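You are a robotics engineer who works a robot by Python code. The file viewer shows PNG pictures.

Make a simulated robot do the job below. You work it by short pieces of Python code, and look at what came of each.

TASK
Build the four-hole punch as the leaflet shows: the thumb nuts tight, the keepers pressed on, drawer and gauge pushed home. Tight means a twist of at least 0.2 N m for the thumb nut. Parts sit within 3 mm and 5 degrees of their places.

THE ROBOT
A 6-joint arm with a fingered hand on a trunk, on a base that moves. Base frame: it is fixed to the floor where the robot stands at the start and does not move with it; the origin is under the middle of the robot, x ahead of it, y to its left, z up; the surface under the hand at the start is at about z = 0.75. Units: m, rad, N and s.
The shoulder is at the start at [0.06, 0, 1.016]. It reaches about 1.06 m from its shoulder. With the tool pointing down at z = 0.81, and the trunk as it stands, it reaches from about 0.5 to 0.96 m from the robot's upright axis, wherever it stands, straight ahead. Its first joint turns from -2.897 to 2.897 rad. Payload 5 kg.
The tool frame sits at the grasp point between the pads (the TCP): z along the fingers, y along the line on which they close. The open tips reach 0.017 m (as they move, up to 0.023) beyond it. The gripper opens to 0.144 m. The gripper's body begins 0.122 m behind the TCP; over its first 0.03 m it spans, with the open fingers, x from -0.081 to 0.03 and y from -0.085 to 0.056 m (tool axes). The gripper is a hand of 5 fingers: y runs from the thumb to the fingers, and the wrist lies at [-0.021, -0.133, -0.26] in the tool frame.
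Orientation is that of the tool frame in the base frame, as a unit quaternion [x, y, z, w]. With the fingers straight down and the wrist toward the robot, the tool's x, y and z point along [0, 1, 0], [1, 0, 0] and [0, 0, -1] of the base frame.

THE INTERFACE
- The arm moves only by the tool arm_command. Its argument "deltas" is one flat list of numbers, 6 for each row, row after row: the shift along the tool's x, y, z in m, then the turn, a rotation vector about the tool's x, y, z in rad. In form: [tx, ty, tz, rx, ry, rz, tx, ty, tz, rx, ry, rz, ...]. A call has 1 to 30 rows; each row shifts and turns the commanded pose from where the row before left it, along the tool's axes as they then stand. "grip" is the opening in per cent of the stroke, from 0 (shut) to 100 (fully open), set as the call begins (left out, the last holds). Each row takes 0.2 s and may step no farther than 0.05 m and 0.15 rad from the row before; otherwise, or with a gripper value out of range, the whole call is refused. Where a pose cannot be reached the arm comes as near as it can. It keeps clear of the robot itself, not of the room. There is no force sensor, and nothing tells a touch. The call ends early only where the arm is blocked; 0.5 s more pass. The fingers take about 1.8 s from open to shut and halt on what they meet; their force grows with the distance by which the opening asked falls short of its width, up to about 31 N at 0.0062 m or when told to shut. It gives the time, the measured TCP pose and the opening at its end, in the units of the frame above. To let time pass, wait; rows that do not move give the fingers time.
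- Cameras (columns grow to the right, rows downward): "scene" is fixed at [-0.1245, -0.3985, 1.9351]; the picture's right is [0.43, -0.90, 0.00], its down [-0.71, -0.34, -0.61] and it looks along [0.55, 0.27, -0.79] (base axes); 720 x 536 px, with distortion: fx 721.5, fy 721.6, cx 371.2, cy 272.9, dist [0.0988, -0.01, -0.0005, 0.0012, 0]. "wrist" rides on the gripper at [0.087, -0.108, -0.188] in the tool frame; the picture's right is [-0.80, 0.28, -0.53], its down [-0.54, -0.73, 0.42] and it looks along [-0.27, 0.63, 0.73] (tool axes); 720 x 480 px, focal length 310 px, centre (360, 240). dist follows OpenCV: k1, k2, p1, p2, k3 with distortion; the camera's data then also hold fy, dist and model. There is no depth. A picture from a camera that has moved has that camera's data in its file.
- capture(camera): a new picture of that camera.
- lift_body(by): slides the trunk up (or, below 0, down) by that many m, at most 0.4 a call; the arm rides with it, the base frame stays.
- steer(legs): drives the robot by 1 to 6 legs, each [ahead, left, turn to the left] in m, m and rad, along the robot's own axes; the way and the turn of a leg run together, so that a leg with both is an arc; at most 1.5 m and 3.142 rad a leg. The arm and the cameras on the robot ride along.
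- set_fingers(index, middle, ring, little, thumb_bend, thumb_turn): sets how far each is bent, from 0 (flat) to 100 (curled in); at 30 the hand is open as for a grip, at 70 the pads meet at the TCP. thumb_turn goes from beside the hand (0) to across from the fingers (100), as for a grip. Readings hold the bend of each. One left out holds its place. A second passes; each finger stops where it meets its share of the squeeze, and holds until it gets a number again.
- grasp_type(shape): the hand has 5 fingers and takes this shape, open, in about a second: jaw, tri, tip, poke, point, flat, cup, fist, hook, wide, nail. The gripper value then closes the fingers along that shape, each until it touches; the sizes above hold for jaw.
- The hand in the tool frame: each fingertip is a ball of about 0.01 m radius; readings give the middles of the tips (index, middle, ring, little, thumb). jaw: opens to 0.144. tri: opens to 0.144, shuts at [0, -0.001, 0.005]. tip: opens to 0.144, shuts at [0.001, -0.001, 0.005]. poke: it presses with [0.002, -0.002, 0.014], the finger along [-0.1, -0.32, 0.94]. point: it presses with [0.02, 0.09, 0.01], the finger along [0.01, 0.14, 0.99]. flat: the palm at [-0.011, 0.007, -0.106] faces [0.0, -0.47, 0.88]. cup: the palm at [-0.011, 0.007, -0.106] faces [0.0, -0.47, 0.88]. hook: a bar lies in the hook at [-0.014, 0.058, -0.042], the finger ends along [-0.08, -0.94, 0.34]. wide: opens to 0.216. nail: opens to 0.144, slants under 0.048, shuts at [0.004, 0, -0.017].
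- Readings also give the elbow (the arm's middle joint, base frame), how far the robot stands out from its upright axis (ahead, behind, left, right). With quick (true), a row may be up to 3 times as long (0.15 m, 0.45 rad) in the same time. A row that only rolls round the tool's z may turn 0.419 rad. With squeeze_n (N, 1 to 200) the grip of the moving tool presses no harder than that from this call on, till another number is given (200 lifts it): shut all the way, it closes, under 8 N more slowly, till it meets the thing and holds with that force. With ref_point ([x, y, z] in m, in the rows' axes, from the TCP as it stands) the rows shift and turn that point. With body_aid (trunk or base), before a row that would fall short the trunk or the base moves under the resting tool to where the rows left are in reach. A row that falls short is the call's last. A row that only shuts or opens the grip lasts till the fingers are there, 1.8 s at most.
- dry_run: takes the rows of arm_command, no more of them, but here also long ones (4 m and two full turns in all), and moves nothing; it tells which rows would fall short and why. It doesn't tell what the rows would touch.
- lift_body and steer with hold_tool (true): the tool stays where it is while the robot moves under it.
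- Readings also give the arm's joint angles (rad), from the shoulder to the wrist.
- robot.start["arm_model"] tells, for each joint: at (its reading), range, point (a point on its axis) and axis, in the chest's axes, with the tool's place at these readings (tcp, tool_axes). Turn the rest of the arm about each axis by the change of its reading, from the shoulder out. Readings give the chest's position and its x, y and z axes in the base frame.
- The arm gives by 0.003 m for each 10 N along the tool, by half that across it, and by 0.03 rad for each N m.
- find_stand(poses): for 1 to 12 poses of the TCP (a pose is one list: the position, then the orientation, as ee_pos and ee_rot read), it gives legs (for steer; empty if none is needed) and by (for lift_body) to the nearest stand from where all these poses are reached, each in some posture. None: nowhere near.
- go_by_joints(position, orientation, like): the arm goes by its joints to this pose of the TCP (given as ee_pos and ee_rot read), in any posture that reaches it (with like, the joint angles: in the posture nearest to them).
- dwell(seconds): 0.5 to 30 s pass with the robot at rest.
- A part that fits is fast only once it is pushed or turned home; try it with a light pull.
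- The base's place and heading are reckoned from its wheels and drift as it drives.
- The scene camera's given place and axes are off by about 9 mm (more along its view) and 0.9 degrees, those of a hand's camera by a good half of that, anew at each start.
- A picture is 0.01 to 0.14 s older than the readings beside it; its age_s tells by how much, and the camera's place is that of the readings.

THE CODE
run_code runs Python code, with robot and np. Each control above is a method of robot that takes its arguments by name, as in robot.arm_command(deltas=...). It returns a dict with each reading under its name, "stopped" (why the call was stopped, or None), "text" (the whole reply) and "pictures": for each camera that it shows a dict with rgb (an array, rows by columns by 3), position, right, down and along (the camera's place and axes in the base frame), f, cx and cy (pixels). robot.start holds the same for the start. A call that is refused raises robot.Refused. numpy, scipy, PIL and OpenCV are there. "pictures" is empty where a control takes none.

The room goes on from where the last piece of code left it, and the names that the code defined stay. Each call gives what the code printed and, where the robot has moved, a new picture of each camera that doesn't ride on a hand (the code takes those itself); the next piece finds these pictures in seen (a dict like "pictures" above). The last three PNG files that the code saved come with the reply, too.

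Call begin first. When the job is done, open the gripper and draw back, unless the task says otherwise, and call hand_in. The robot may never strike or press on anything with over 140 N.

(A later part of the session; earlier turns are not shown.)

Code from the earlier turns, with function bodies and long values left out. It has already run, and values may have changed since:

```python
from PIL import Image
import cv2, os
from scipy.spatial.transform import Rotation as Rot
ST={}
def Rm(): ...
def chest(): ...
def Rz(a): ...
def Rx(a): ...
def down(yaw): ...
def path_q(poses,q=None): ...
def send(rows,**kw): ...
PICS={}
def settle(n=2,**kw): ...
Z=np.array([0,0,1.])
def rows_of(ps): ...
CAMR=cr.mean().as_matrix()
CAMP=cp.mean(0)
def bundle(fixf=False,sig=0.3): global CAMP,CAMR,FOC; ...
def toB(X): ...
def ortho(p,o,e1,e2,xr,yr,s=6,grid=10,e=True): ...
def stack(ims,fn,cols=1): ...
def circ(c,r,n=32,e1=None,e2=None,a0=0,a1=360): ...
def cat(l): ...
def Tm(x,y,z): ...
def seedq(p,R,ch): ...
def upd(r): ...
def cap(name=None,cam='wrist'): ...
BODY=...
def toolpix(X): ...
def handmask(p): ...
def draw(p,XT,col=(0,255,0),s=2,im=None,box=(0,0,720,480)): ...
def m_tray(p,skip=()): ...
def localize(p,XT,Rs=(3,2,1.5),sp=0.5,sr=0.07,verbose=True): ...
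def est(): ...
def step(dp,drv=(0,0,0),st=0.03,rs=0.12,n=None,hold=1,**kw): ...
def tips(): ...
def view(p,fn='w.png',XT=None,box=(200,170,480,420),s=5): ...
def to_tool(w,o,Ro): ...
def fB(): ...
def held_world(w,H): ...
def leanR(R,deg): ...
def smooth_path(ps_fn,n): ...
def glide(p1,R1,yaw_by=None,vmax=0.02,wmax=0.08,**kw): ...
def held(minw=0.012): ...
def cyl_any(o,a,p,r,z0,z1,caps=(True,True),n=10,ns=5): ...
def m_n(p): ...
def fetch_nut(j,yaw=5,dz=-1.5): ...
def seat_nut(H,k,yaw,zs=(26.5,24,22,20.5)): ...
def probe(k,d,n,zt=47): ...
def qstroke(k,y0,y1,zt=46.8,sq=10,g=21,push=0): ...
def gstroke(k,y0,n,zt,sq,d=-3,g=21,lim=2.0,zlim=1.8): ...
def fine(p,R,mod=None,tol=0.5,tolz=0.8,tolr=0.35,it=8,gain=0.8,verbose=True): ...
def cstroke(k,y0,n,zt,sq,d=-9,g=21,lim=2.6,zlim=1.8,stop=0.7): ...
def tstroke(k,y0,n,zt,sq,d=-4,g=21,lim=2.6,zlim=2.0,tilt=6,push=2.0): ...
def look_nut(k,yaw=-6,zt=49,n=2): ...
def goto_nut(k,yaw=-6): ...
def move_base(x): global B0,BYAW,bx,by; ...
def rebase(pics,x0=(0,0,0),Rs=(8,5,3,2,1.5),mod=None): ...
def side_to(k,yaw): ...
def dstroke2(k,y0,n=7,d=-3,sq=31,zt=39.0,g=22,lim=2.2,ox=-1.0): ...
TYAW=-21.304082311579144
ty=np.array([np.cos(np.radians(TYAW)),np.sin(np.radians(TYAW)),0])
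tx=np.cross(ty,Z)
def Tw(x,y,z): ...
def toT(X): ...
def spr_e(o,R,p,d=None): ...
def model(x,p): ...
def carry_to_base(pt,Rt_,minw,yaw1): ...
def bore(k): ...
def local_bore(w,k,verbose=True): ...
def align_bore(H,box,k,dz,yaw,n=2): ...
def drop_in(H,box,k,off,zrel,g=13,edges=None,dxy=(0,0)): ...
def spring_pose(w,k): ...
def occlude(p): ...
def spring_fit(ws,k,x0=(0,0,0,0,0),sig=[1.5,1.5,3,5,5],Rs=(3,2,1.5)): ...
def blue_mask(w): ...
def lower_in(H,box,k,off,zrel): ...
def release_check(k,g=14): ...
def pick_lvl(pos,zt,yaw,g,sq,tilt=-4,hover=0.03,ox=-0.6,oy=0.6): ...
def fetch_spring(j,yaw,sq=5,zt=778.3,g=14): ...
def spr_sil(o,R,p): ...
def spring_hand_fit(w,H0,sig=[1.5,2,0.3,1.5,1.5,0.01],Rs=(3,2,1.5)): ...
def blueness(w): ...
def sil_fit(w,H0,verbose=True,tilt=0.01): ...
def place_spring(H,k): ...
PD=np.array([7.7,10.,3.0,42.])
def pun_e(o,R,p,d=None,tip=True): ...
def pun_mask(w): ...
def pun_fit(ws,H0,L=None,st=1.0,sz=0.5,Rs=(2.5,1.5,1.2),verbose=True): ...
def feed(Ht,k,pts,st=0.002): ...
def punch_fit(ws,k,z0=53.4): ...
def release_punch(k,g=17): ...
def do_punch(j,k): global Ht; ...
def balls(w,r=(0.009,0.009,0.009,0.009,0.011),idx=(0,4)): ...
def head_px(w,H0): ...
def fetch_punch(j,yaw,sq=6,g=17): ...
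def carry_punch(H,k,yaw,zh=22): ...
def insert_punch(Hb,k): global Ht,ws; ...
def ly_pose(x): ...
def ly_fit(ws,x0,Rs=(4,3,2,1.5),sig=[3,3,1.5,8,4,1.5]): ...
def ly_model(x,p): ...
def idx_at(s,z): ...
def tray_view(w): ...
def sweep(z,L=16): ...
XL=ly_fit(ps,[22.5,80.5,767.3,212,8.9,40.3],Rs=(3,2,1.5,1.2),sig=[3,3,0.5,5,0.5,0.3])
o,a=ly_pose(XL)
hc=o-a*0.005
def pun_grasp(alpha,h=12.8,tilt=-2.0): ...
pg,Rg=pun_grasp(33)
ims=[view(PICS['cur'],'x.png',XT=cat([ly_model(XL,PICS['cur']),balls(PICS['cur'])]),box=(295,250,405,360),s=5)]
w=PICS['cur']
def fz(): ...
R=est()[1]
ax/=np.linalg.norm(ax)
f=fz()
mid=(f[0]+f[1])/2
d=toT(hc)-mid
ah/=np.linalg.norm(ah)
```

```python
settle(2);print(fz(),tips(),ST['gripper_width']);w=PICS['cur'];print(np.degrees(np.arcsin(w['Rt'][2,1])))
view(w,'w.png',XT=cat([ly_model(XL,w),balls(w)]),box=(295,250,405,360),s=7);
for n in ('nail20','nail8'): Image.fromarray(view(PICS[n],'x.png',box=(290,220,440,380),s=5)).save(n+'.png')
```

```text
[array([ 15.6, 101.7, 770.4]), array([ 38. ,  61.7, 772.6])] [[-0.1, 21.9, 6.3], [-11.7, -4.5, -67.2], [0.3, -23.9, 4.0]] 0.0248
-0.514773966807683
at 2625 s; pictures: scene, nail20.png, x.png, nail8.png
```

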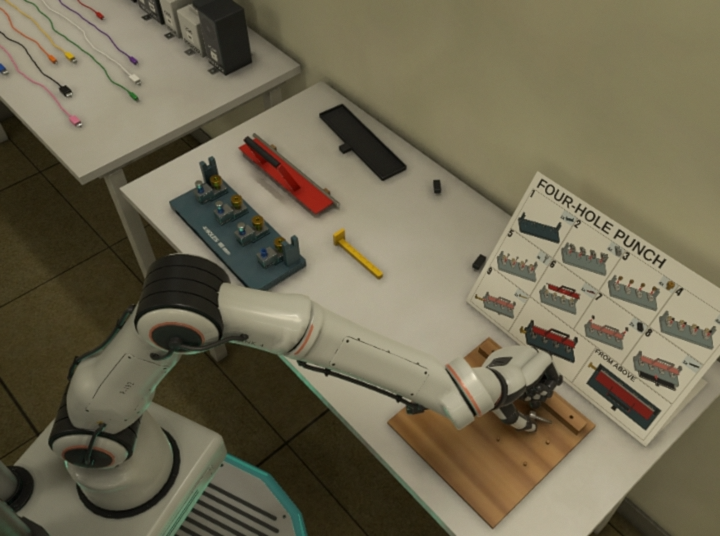

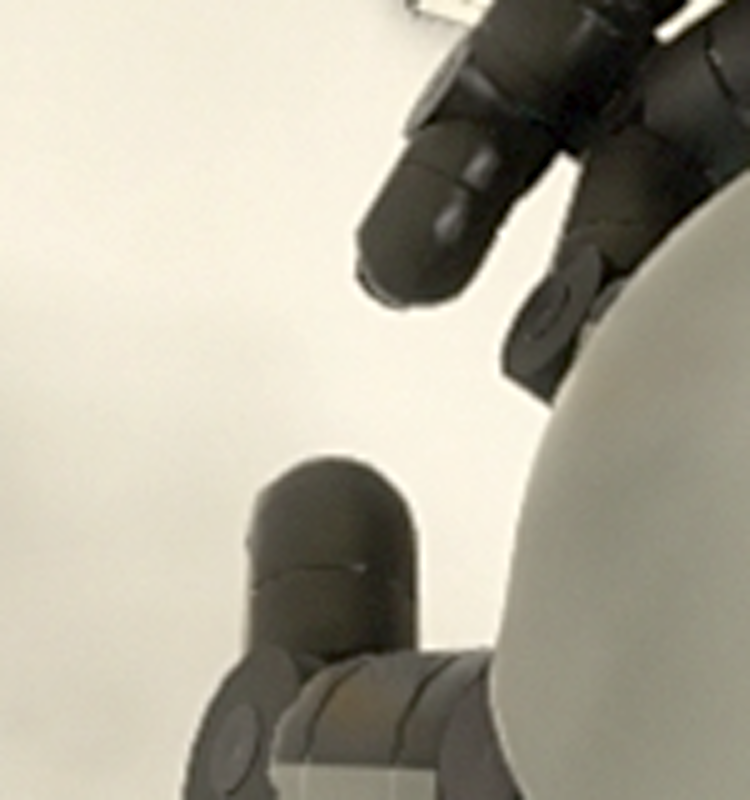

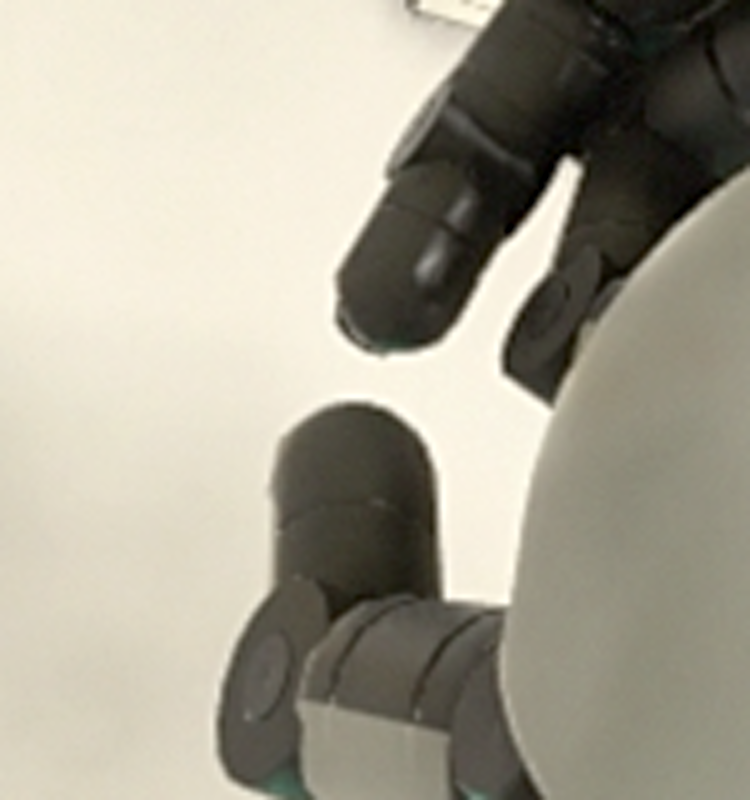

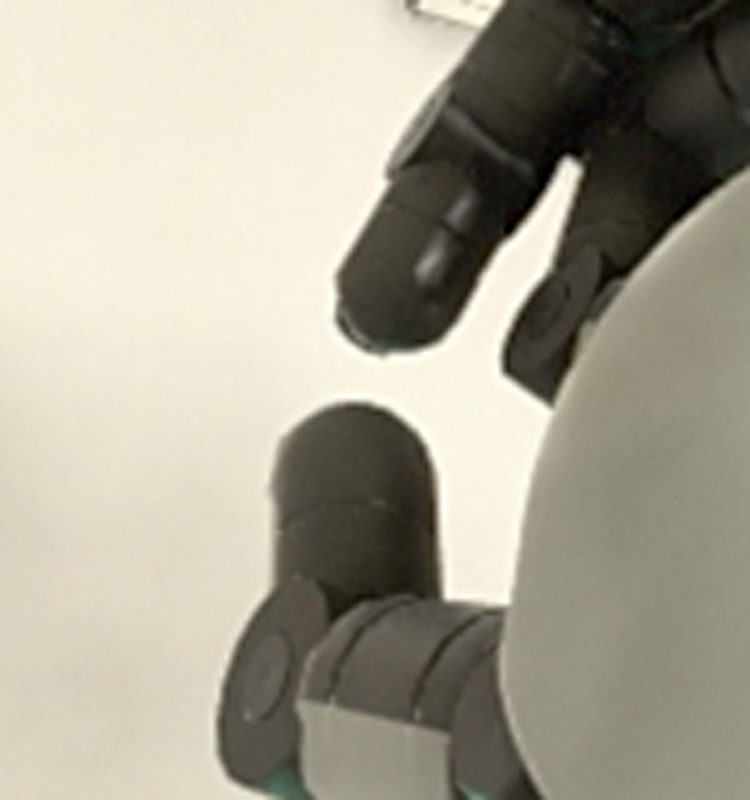

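```python
bx_=(305,262,395,345)
ims=[view(w,'x.png',XT=ly_model(XL,w),box=bx_,s=6)]
step([0,0,0.0003]);settle(1,grip=0,squeeze_n=6);settle(2);print(fz(),tips(),ST['gripper_width']);w=PICS['cur'];ims.append(view(w,'x.png',XT=ly_model(XL,w),box=bx_,s=6))
e1=np.cross(a,Z);e1/=np.linalg.norm(e1);Ro=np.stack([e1,np.cross(a,e1),a],1);Hl=to_tool(w,o,Ro);print(Hl[0]*1e3,Hl[1][:,2])
def ly_held(w,H):
    o_,R_=held_world(w,H);a_=R_[:,2]
    return cat(cyl_any(o_,a_,w,PD[0],-10,0,caps=(True,False),n=12,ns=5)+cyl_any(o_,a_,w,PD[2],-40.3,-13,caps=(True,False),n=6,ns=10)+[circ(o_,PD[0]*1e-3,24,R_[:,0],R_[:,1])])
step([0,0,0.004],st=0.001);w=cap('cur');print(tips(),ST['gripper_width']);ims.append(view(w,'x.png',XT=ly_held(w,Hl),box=bx_,s=6))
upd(robot.dwell(seconds=8));w=cap('cur');print(tips(),ST['gripper_width']);ims.append(view(w,'x.png',XT=ly_held(w,Hl),box=bx_,s=6));stack(ims,'w.png',2)
```

```text
[array([ 19.4,  94.5, 771.5]), array([ 35.5,  67.7, 773.5])] [[0.6, 13.7, 4.9], [-12.1, -5.0, -82.2], [-0.2, -17.6, 3.4]] 0.0128
[ 8.006  -0.293   5.3051] [ 0.7473  0.0138 -0.6644]
[[0.5, 13.3, 5.0], [-12.1, -4.5, -75.6], [-0.3, -17.3, 3.1]] 0.0133
[[1.2, 12.8, 6.4], [-12.1, -4.5, -75.6], [-0.9, -15.9, 3.8]] 0.0098
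at 2638 s; pictures: scene, x.png, w.png
```

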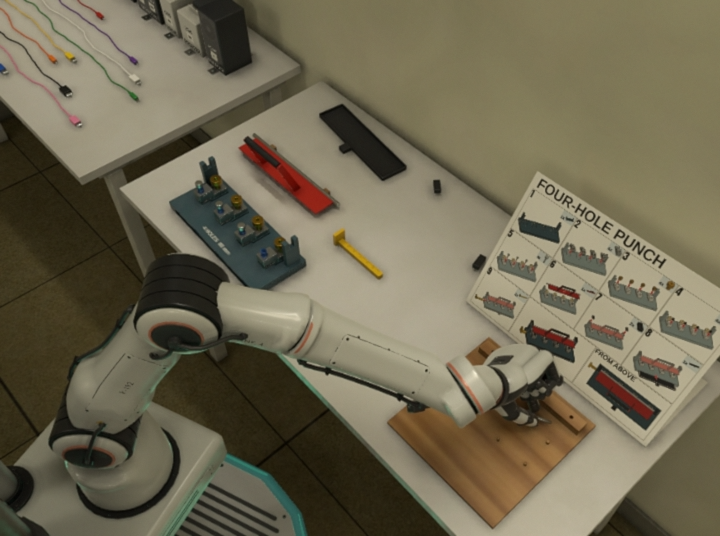

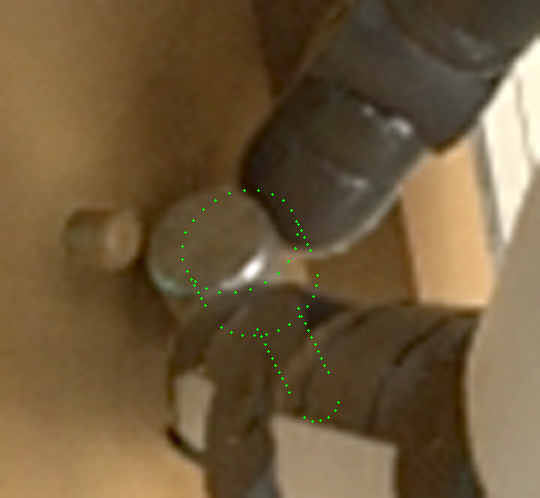

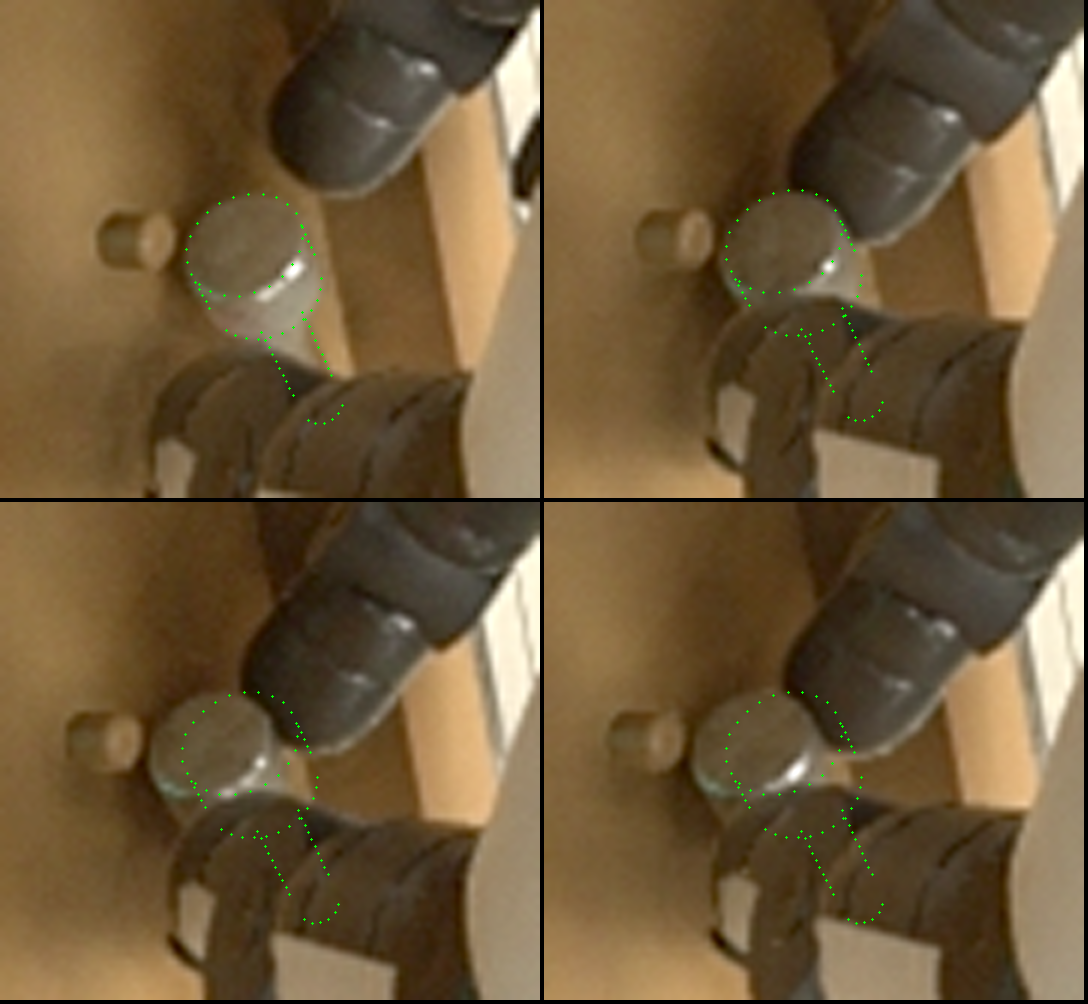

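```python
settle(1,grip=17);step([0,0,0.04],st=0.005)
def tool_pt(u,v,x):
    d=CAMR@np.array([(u-359.5)/FOC,(v-239.5)/FOC,1]);t=(x*1e-3-CAMP[0])/d[0];return np.round((CAMP+t*d)*1e3,1)
print(toolpix(np.array([0.0048,0.024,-0.016])),tool_pt(*toolpix(np.array([0.0048,0.024,-0.016]))[0],4.8))
print('index DIP',tool_pt(377,238,15),'thumb IP',tool_pt(337,369,15),'middle joint',tool_pt(400,282,-2))
print('index nail tip',tool_pt(365,280,7))
glide(Tm(-200,-40,900),down(TYAW),wmax=0.1,vmax=0.03)
r=upd(robot.grasp_type(shape='nail'));settle(1,grip=17);print(tips(),ST['gripper_width'],ST['bend'])
view(cap('nl'),'w.png',box=(280,160,480,420),s=4);
```

```text
[[372.3516 267.9742]] [  4.8  24.  -16. ]
index DIP [ 15.   39.4 -29.3] thumb IP [ 15.  -58.5 -34.5] middle joint [ -2.    3.2 -47.1]
index nail tip [  7.   11.9 -15.1]
[[3.2, 22.8, -15.9], [-12.0, -4.4, -68.3], [3.1, -25.2, -18.4]] 0.0249 [72.0, 93.0, 95.0, 96.0, 48.0, 100.0]
at 2648 s; pictures: scene, w.png
```

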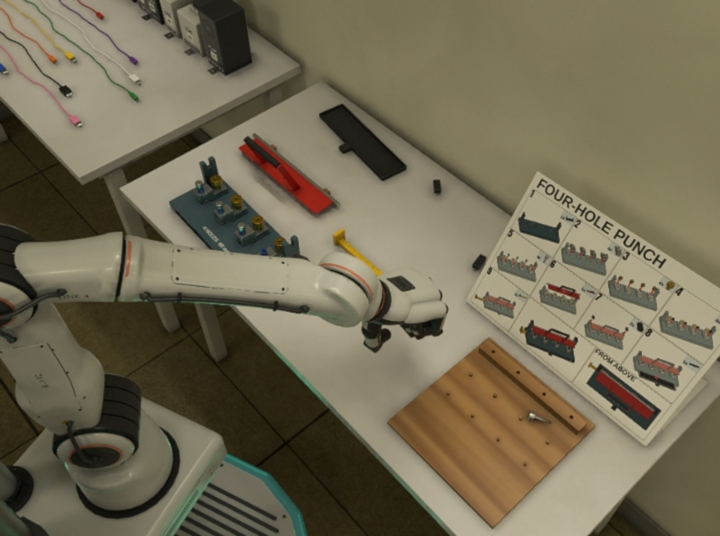

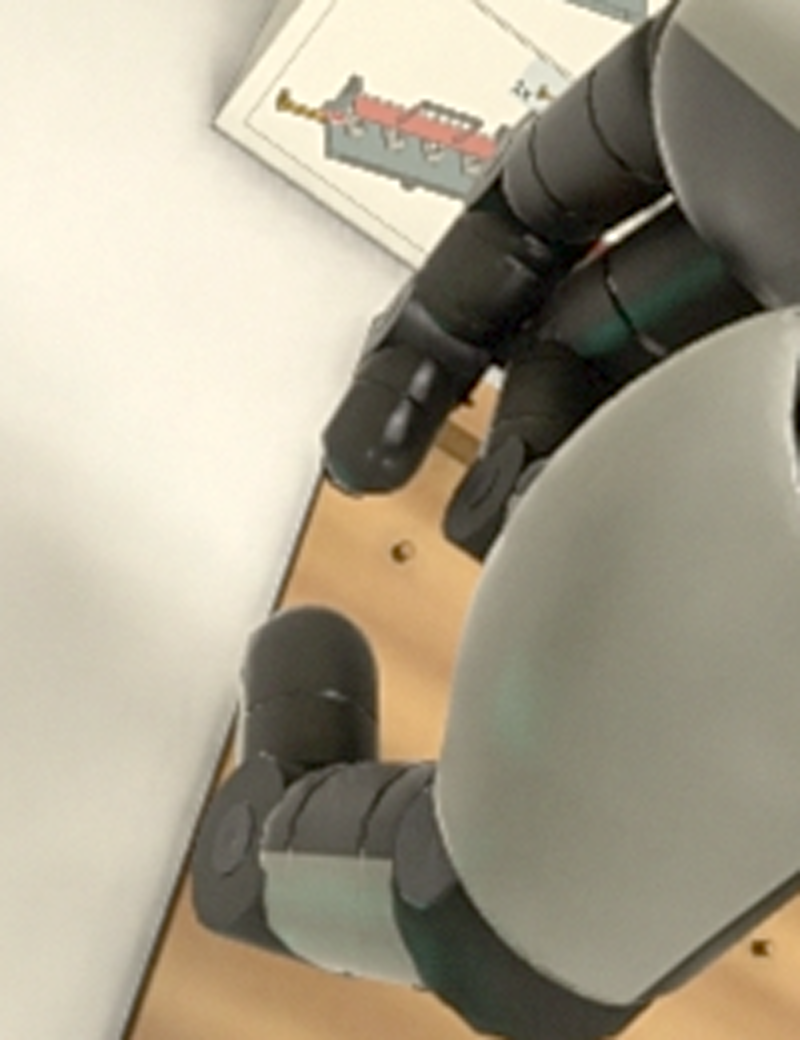

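```python
upd(robot.grasp_type(shape='tip'));settle(1,grip=20)
def look3(x0):
    global XL,o,a,hc
    ps=[]
    for pos,yw in(((75,40,825),TYAW),((80,75,828),TYAW+25),((70,35,828),TYAW-45)):
        glide(Tm(*pos),down(yw),wmax=0.12,vmax=0.03);w=cap();localize(w,m_tray(w),verbose=False);ps.append(w)
    XL=ly_fit(ps,x0,Rs=(4,3,2,1.5,1.2),sig=[3,3,0.4,5,0.4,0.2]);o,a=ly_pose(XL);hc=o-a*0.005;print('head',toT(hc))
glide(Tm(0,30,850),down(TYAW),vmax=0.03)
look3(XL)
nf=np.cross(Z,a*[1,1,0]);nf/=np.linalg.norm(nf);yw=np.degrees(np.arctan2(-nf[1],-nf[0]));print(yw)
pc=np.r_[hc[:2],0.7785]+nf*0.003
glide(pc+[0,0,0.025],down(yw),wmax=0.12);fine(pc+[0,0,0.02],down(yw),m_tray,tol=0.8,it=4);step([0,0,-0.02],st=0.005)
ims=[tray_view(cap())]
nf2=Rz(7)@nf
step(nf2*0.016,st=0.0012,hold=3);w=cap();localize(w,m_tray(w),verbose=False);ims.append(tray_view(w));step(-nf2*0.002);step([0,0,0.035],st=0.005,hold=3)
w=cap();localize(w,m_tray(w),verbose=False);ims.append(ortho(w,Tm(0,0,765),tx,ty,(-10,80),(40,115),s=5));stack(ims,'w.png',3)
```

```text
[ 20.92  78.7  767.42 209.94   8.64  40.2 ] sd [0.07 0.11 0.2  0.22 0.28 0.14] n 212 med 0.30
tip [ 55.4  98.5 761.4]
head [ 25.2007  81.1702 766.6735]
8.63454595946641
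fine 2 err [-0.22  0.09 -0.12] [ 0.09 -0.13 -0.04] vis-est [-0.8 -1.2 -1. ] t 2666.0
at 2673 s; pictures: scene, x.png, a.png, w.png
```

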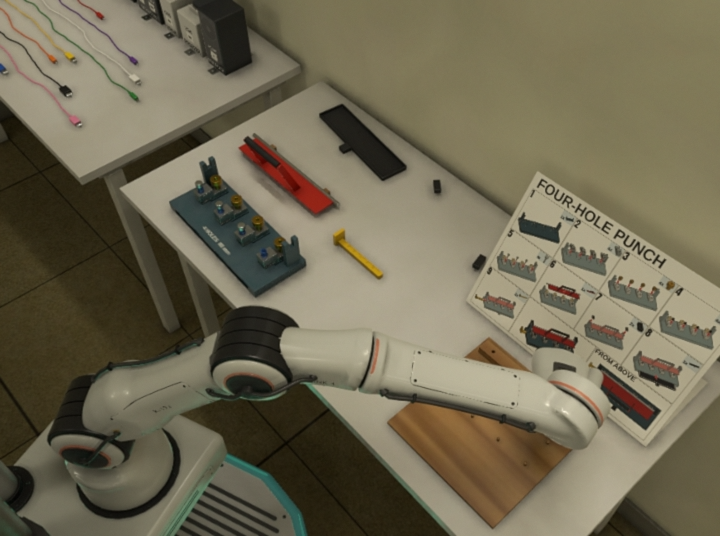

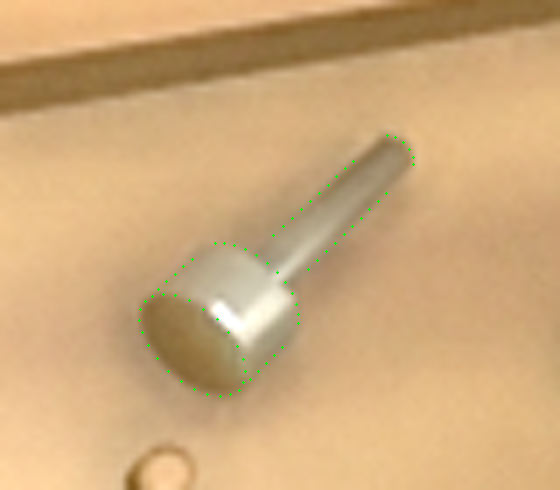

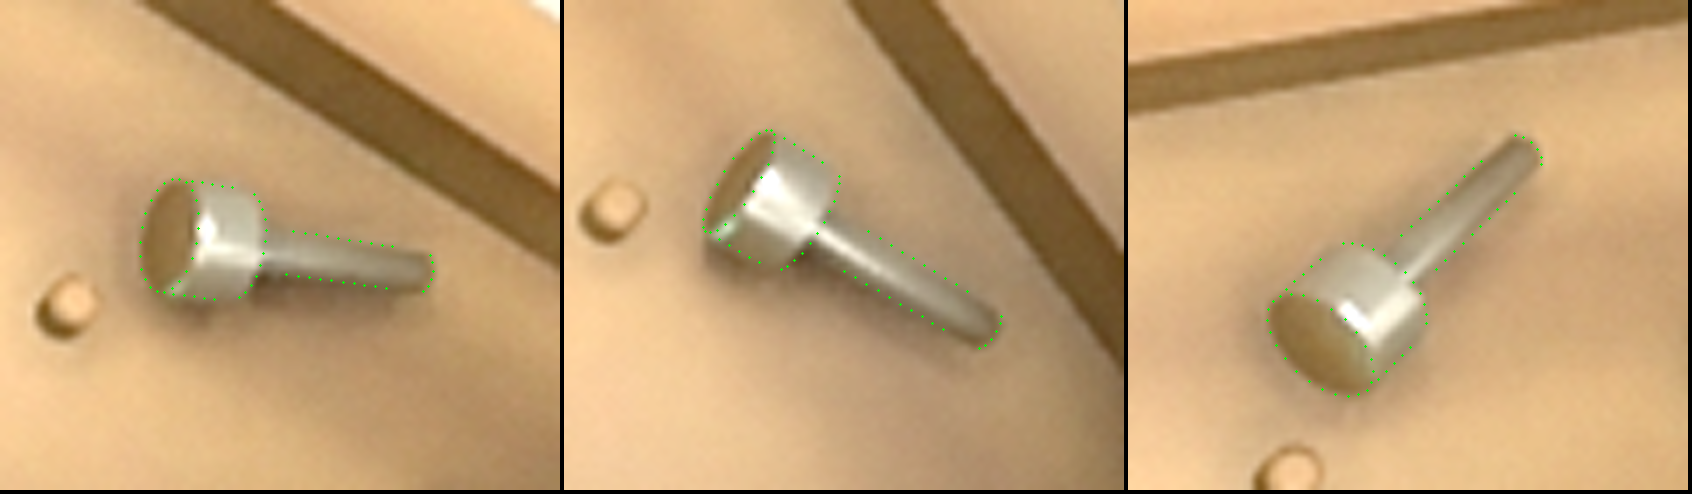

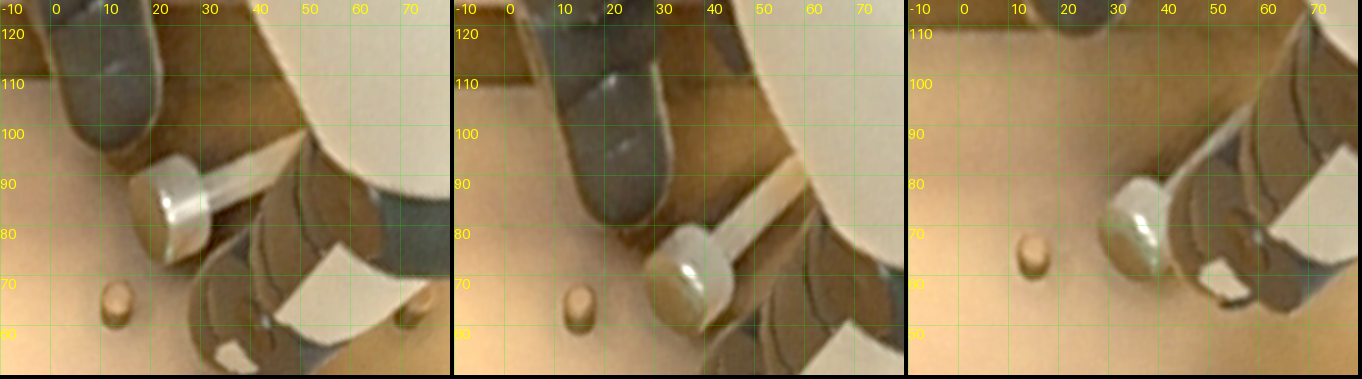

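```python
look3([33.5,65.5,767.3,227,8.7,40.3])
NP=np.array([0.0035,-0.001,-0.0172])
def nail_grasp(alpha,sgn,h=11.5,tilt=-3.0):
    ah=a*[1,1,0];ah/=np.linalg.norm(ah);z=-(Z*np.cos(np.radians(alpha))+ah*np.sin(np.radians(alpha)));y=sgn*np.cross(ah,Z)
    R=np.stack([np.cross(y,z),y,z],1)@Rx(tilt);c=np.r_[hc[:2],(757.8+h)*1e-3];return c-R@NP,R
for sgn in(1,-1):
  for al in (0,15,25,32):
    pg,Rg=nail_grasp(al,sgn);q,e=seedq(pg,Rg,chest());print(sgn,al,np.round(q,2),'%.3f'%e)
print('insertion')
for sgn,yaws in((1,(-150,-130,-113,-90,-70,-45,-23)),(-1,(-70,-45,-23,0,20,45,67))):
  for yw in yaws:
    R=leanR(down(yw),56*sgn);p=fB()(120,0,60)-R@NP;q,e=seedq(p,R,chest());print(sgn,yw,np.round(q,2),'%.3f'%e,'wrist',np.round(toB(p+R@[-0.021,-0.133,-0.26])))
```

```text
[ 33.    64.33 767.15 228.38   8.99  40.23] sd [0.07 0.11 0.21 0.23 0.27 0.15] n 206 med 0.28
tip [ 59.4  94.  760.9]
head [ 36.2809  68.0256 766.3681]
1 0 [ 1.22  1.01  0.    0.82  0.17  1.74 -2.36] 0.000
1 15 [ 1.23  0.78  0.    1.22  0.44  1.34 -2.53] 0.000
1 25 [ 1.23  0.68  0.    1.43  0.64  1.15 -2.72] 0.000
1 32 [ 1.24  0.62  0.    1.55  0.81  1.05 -2.89] 0.000
-1 0 [ 0.8   0.91  0.    0.99 -1.23  1.81  1.45] 0.000
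-1 15 [ 0.78  0.74  0.    1.33 -1.22  1.45  1.92] 0.000
-1 25 [ 0.76  0.67  0.    1.5  -1.3   1.28  2.23] 0.000
-1 32 [ 0.74  0.64  0.    1.6  -1.39  1.2   2.46] 0.000
insertion
1 -150 [-0.51  0.56  0.    1.75 -1.47  2.12  3.  ] 0.002 wrist [-115.  -93.  175.]
1 -130 [-0.56  0.39  0.    1.98 -1.51  1.86  3.  ] 0.022 wrist [ -69. -168.  175.]
1 -113 [-0.58  0.2   0.    2.2  -1.56  1.6   3.  ] 0.036 wrist [ -12. -215.  175.]
1 -90 [-0.5  -0.09  0.    2.48 -1.67  1.19  3.  ] 0.046 wrist [  83. -250.  175.]
1 -70 [-0.32 -0.21  0.    2.57 -1.78  0.75  3.  ] 0.059 wrist [ 170. -247.  175.]
1 -45 [ 0.24 -0.1   0.    2.57 -0.66 -0.5   1.88] 0.053 wrist [ 270. -203.  175.]
1 -23 [ 0.46  0.    0.    2.56 -1.   -0.96  2.05] 0.000 wrist [ 335. -132.  175.]
-1 -70 [-0.32  0.71  0.    1.38 -1.68  2.48  0.3 ] 0.000 wrist [-105.   47.  216.]
-1 -45 [-0.44  0.53  0.    1.68 -1.58  2.01  0.5 ] 0.000 wrist [-103.  -53.  216.]
-1 -23 [-0.51  0.35  0.    1.96 -1.61  1.66  0.62] 0.000 wrist [ -67. -133.  216.]
-1 0 [-0.54  0.14  0.    2.25 -1.74  1.31  0.75] 0.000 wrist [  -1. -195.  216.]
-1 20 [-0.47 -0.05  0.    2.48  1.7  -0.97 -1.74] 0.000 wrist [  73. -225.  216.]
-1 45 [-0.23 -0.2   0.    2.57  0.94 -0.42 -1.73] 0.027 wrist [ 172. -224.  216.]
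-1 67 [ 0.08 -0.36  0.    2.56  1.42  0.38 -3.  ] 0.054 wrist [ 252. -188.  216.]
at 2680 s; pictures: scene, x.png, a.png
```

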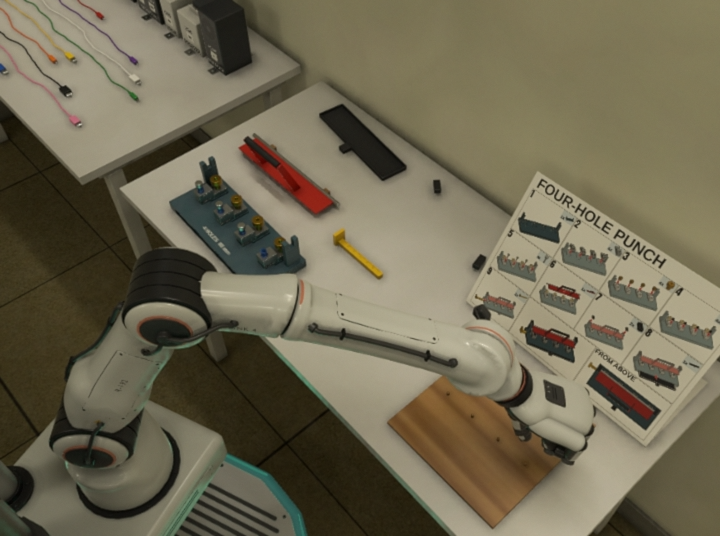

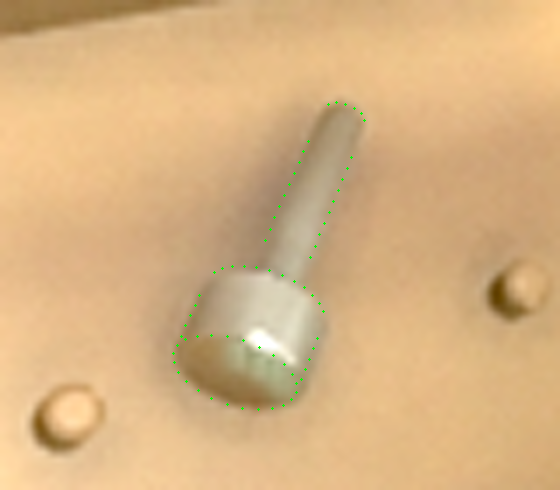

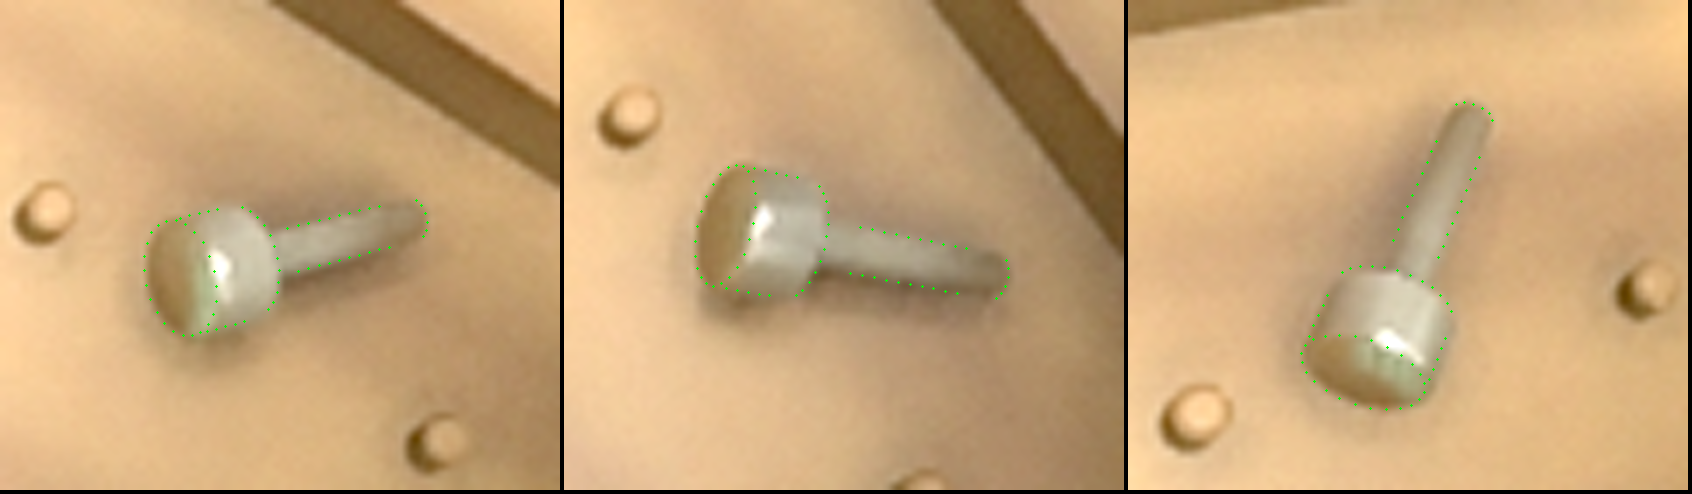

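```python
step([0,0,0.03]);upd(robot.grasp_type(shape='nail'));settle(1,grip=17.5)
pg,Rg=nail_grasp(28,-1)
glide(pg+[0,0,0.06],Rg,wmax=0.09,vmax=0.02)
def nail_mask(w):
    m=np.ones((480,720),np.uint8);cv2.fillPoly(m,[BODY],0);I=lambda x:tuple(np.round(x).astype(int).tolist());ft=np.array(w['st']['fingertips'])
    cv2.line(m,I(toolpix(ft[4])[0]),(352,385),0,46);cv2.line(m,(345,385),(420,390),0,50)
    cv2.line(m,I(toolpix(ft[0])[0]),(392,228),0,34);cv2.line(m,(392,228),(440,170),0,44);cv2.line(m,(402,282),(440,230),0,36);return m
_hm=handmask
def handmask(p): return nail_mask(p) if p['st'].get('shape')=='nail' else _hm(p)
fine(pg+[0,0,0.025],Rg,m_tray,tol=0.7,it=5);w=PICS['cur'];print(ST['shape'],fz())
nb=(305,240,425,360)
ims=[view(w,'x.png',XT=cat([ly_model(XL,w),balls(w)]),box=nb,s=5)]
step([0,0,-0.019],st=0.005);fine(pg+[0,0,0.006],Rg,m_tray,tol=0.4,tolz=0.7,it=6)
w=PICS['cur'];ims.append(view(w,'x.png',XT=cat([ly_model(XL,w),balls(w)]),box=nb,s=5));stack(ims,'w.png',2);print(fz())
im=draw(w,m_tray(w),s=1,box=(0,0,720,480));im[w['mask']==0]//=2;Image.fromarray(im).save('a.png')
```

```text
fine 4 err [-0.14  0.17  0.22] [ 0.25 -0.01 -0.01] vis-est [ 0.7 -0.4  0.2] t 2693.1
nail [array([ 53.2,  51.5, 793.8]), array([ 18.9,  82.7, 794.2])]
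fine 0 err [0.32 0.07 0.01] [0.27 0.01 0.05] vis-est [ 0.9 -0.5  0.3] t 2694.4
[array([ 53.2,  52. , 774.6]), array([ 18.9,  83.2, 775. ])]
at 2694 s; pictures: scene, x.png, w.png, a.png
```

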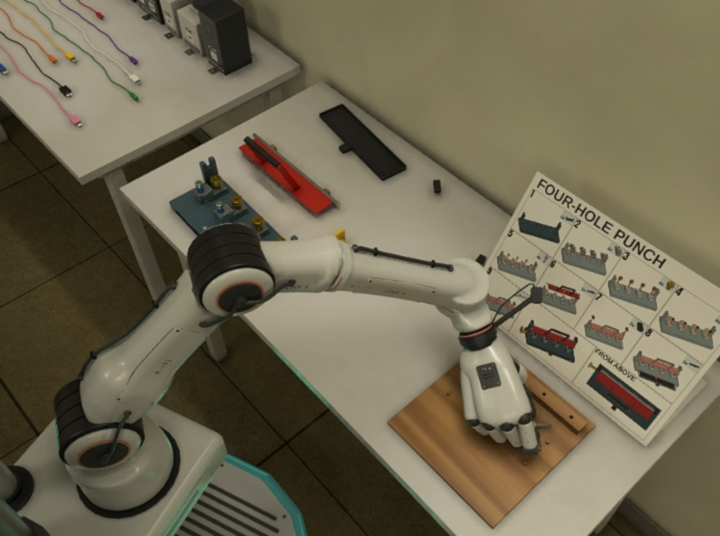

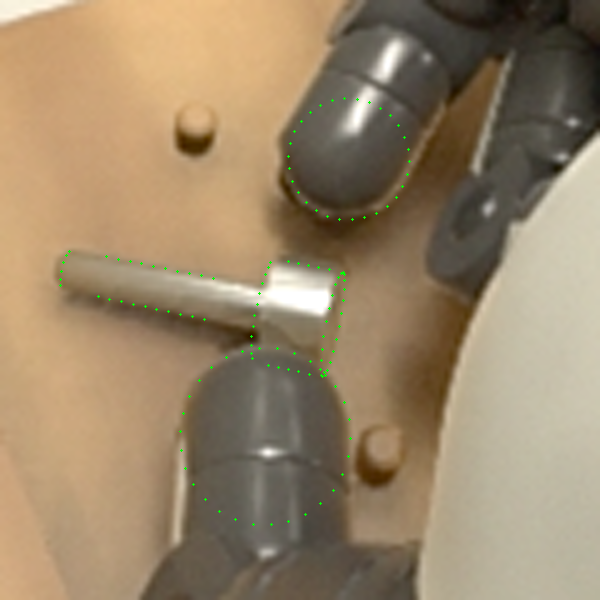

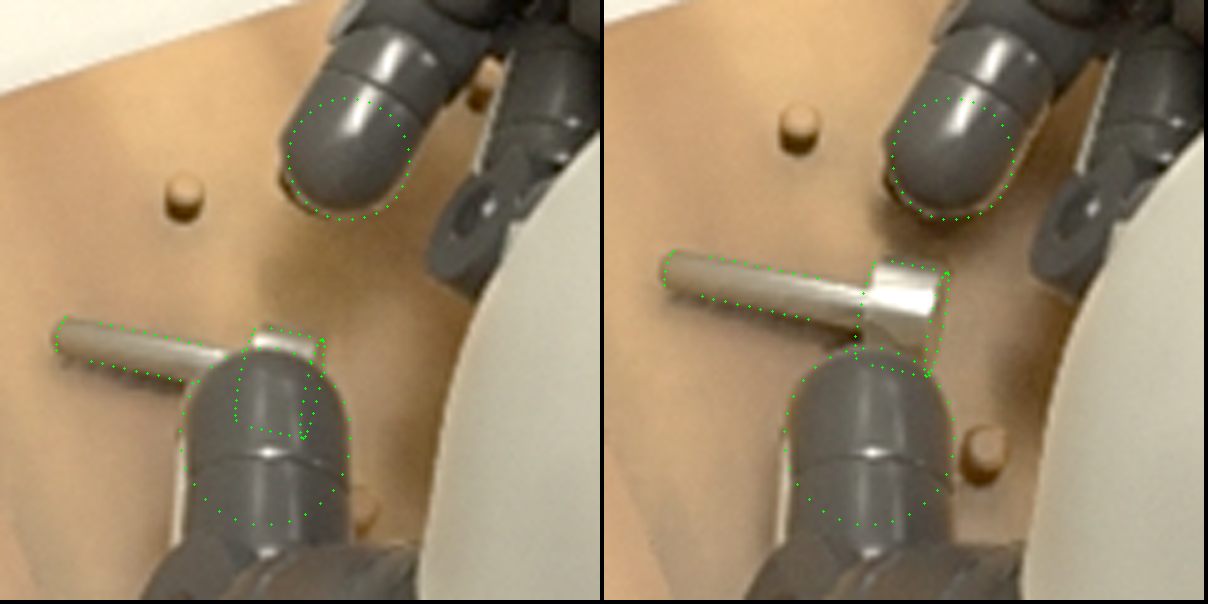

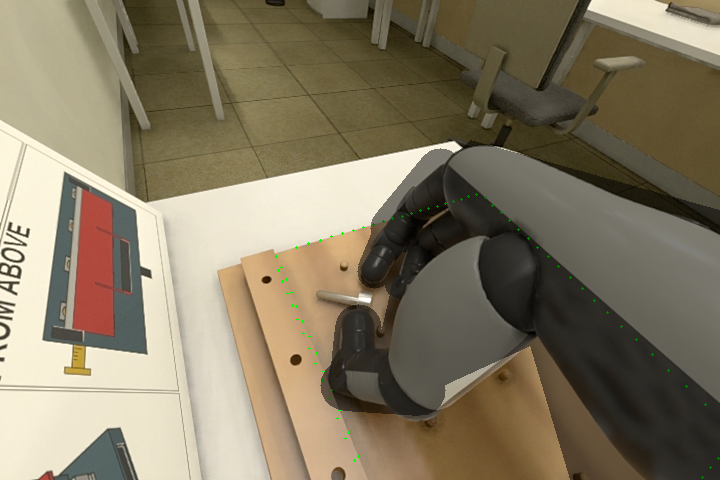

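```python
for i in range(8):
    step([0,0,-0.001]);print(i,fz(),np.round(est()[0][2]*1e3,1))
w=PICS['cur'];view(w,'w.png',XT=cat([ly_model(XL,w),balls(w)]),box=nb,s=6);
```

```text
0 [array([ 53.1,  52.2, 774.5]), array([ 18.7,  83.3, 774.9])] 757.9
1 [array([ 52.7,  52.4, 772.8]), array([ 18.3,  83.6, 773.1])] 756.4
2 [array([ 53.1,  53.5, 771.6]), array([ 18.7,  84.6, 772. ])] 755.4
3 [array([ 53.5,  53.2, 771.2]), array([ 19.2,  84.4, 771.6])] 755.2
4 [array([ 53.3,  53. , 770.9]), array([ 19. ,  84.1, 771.4])] 754.5
5 [array([ 53.1,  52.5, 770.4]), array([ 19.7,  84.6, 771.9])] 753.7
6 [array([ 53.2,  52.6, 770.4]), array([ 19.8,  84.7, 772.1])] 754.7
7 [array([ 53.4,  52.7, 770.6]), array([ 20. ,  84.7, 772.3])] 754.8
at 2699 s; pictures: scene, w.png
```

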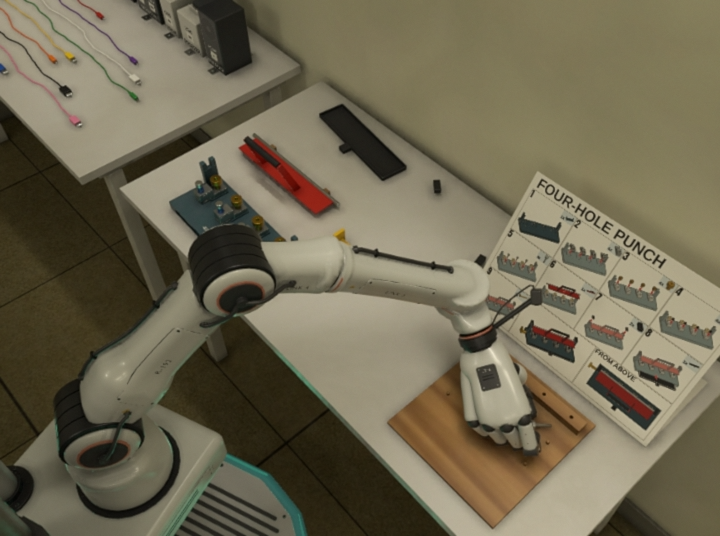

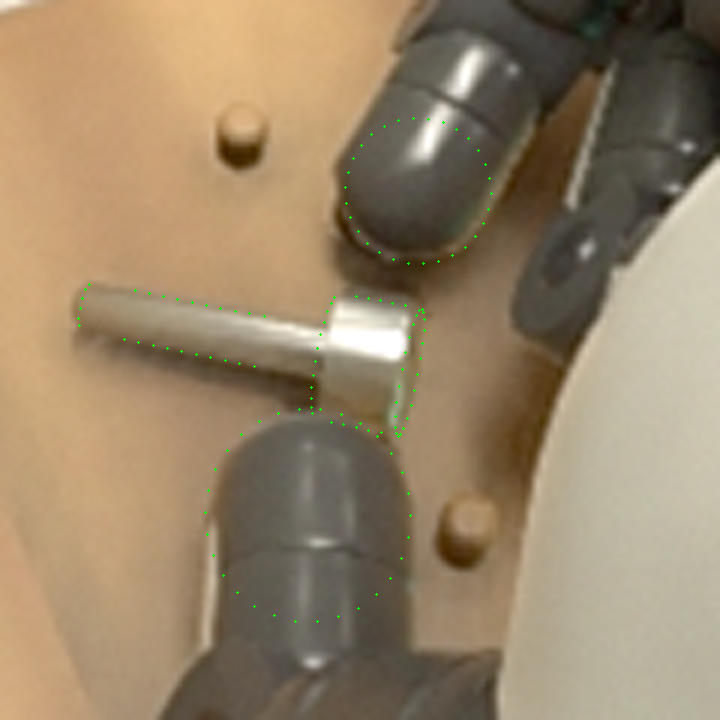

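```python
step([0,0,0.003]);print(fz())
settle(1,grip=0,squeeze_n=5);settle(2);print(fz(),tips(),ST['gripper_width']);w=PICS['cur']
e1=np.cross(a,Z);e1/=np.linalg.norm(e1);Ro=np.stack([e1,np.cross(a,e1),a],1);Hl=to_tool(w,o,Ro);print(Hl[0]*1e3,Hl[1][:,2])
nb2=(310,255,400,335);ims=[view(w,'x.png',XT=ly_held(w,Hl),box=nb2,s=6)]
for i in range(3):
    step([0,0,0.003],st=0.003,hold=4);w=cap('cur');print(tips(),ST['gripper_width']);ims.append(view(w,'x.png',XT=ly_held(w,Hl),box=nb2,s=6))
stack(ims,'w.png',2)
```

```text
[array([ 54. ,  52.5, 771.9]), array([ 19.7,  84.2, 771.1])]
[array([ 50. ,  58.4, 770.6]), array([ 24. ,  78.9, 771.1])] [[4.3, 14.9, -15.8], [-12.0, -3.3, -79.2], [2.8, -18.1, -18.7]] 0.0097
[ -3.3787  -1.7549 -16.742 ] [-0.8013  0.0306 -0.5974]
[[5.1, 14.2, -15.6], [-12.1, -3.9, -76.7], [3.0, -19.2, -16.8]] 0.0092
[[5.1, 14.2, -15.6], [-12.1, -3.9, -76.7], [3.0, -19.2, -16.8]] 0.0092
[[5.1, 14.2, -15.6], [-12.1, -3.9, -76.7], [3.0, -19.2, -16.8]] 0.0092
at 2705 s; pictures: scene, x.png, w.png
```

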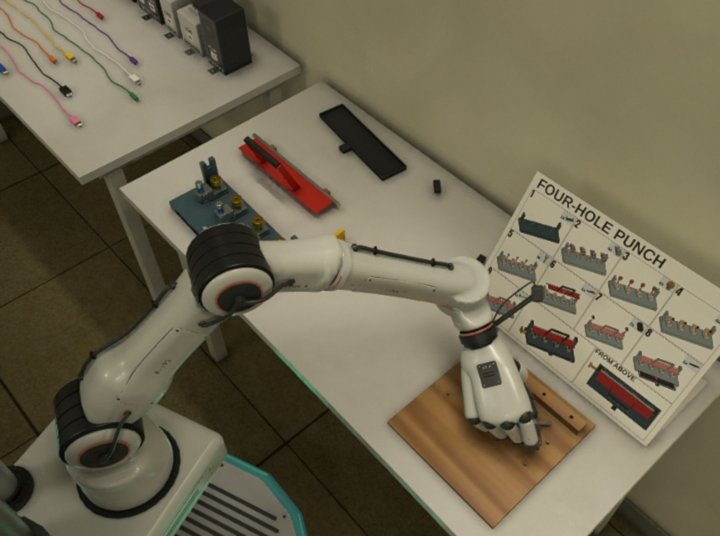

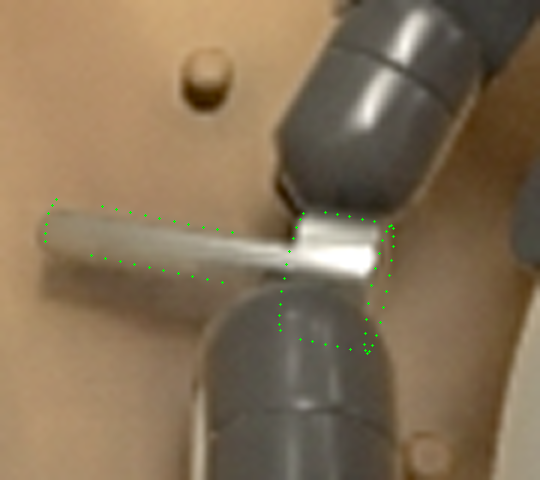

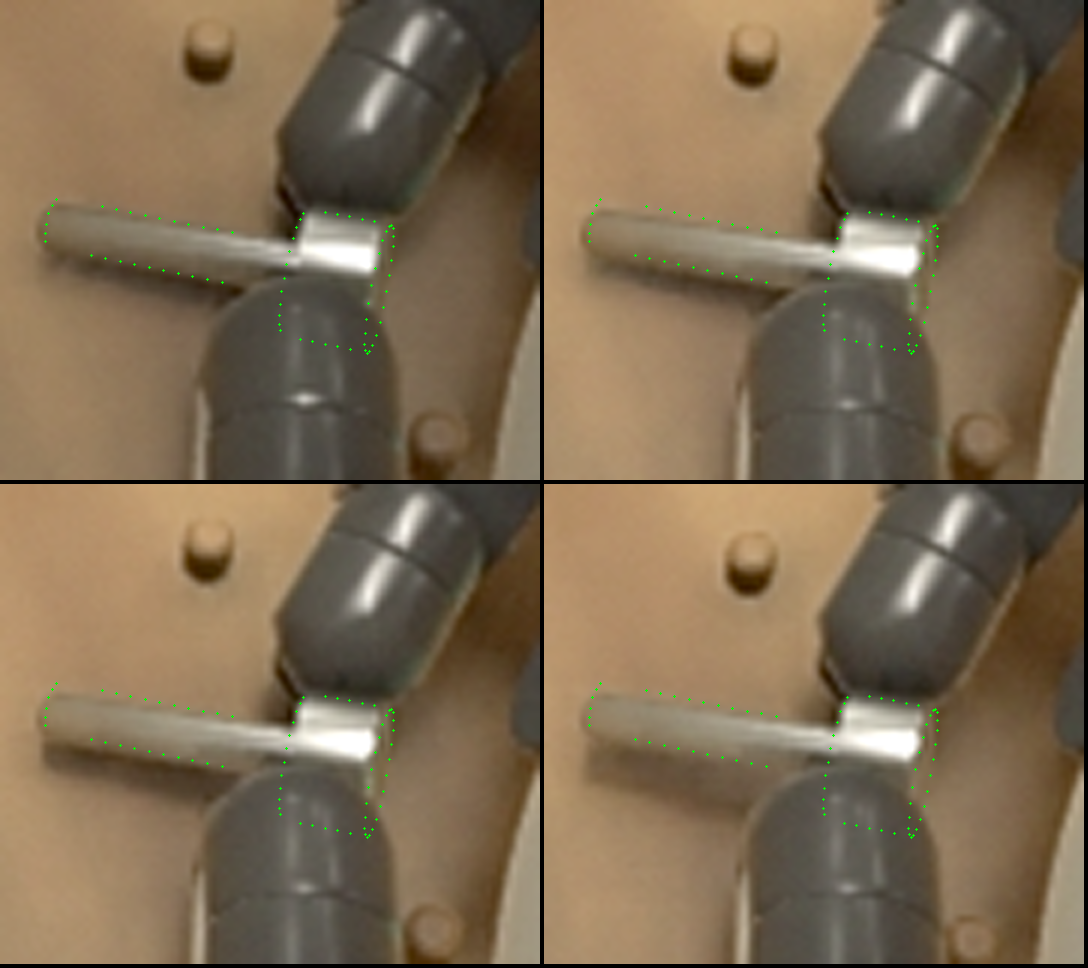

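```python
upd(robot.dwell(seconds=8));w=cap('cur');ims=[view(w,'x.png',XT=ly_held(w,Hl),box=nb2,s=5)];print(tips(),ST['gripper_width']);held(0.006)
def glide_piv(c1,R1,piv,yaw_by=0,vmax=0.01,wmax=0.06):
    p0,R0=est();c0=p0+R0@piv;rv=Rot.from_matrix((Rz(yaw_by)@R0).T@R1).as_rotvec()
    n=int(np.ceil(1.57*max(np.linalg.norm(c1-c0)/vmax,(abs(np.radians(yaw_by))+np.linalg.norm(rv))/wmax,1)))
    def f(t):
        R=Rz(yaw_by*t)@R0@Rot.from_rotvec(rv*t).as_matrix();return c0+(c1-c0)*t-R@piv,R
    ps=smooth_path(f,n);out=path_q(ps[1:]);qs=np.array([ST['joint angles']]+[o_[0] for o_ in out]);e=max(o_[1] for o_ in out);dq=np.abs(np.diff(qs,axis=0)).max()
    print('n',n,'err %.4f dq %.2f minq5 %.2f'%(e,dq,np.abs(qs[:,5]).min()));assert e<1e-3 and dq<0.4
    return send(rows_of(ps)+[np.zeros(6)])
step([0,0,0.02],st=0.003);held(0.006)
glide_piv(Tm(0,10,812),down(-153),NP);held(0.006);w=cap('cur');ims.append(view(w,'x.png',XT=ly_held(w,Hl),box=nb2,s=5))
glide_piv(Tm(-40,-10,822),down(-15),NP,yaw_by=138,wmax=0.08);held(0.006);w=cap('cur');ims.append(view(w,'x.png',XT=ly_held(w,Hl),box=nb2,s=5))
stack(ims,'w.png',3);print(tips(),ST['gripper_width'])
```

```text
[[5.1, 14.2, -15.6], [-12.1, -3.9, -76.7], [3.0, -19.2, -16.8]] 0.0092
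n 13 err 0.0000 dq 0.09 minq5 1.28
n 48 err 0.0000 dq 0.24 minq5 0.39
[[4.0, 13.6, -15.4], [-12.1, -5.2, -76.8], [4.9, -18.0, -18.4]] 0.0078
at 2728 s; pictures: scene, x.png, w.png
```

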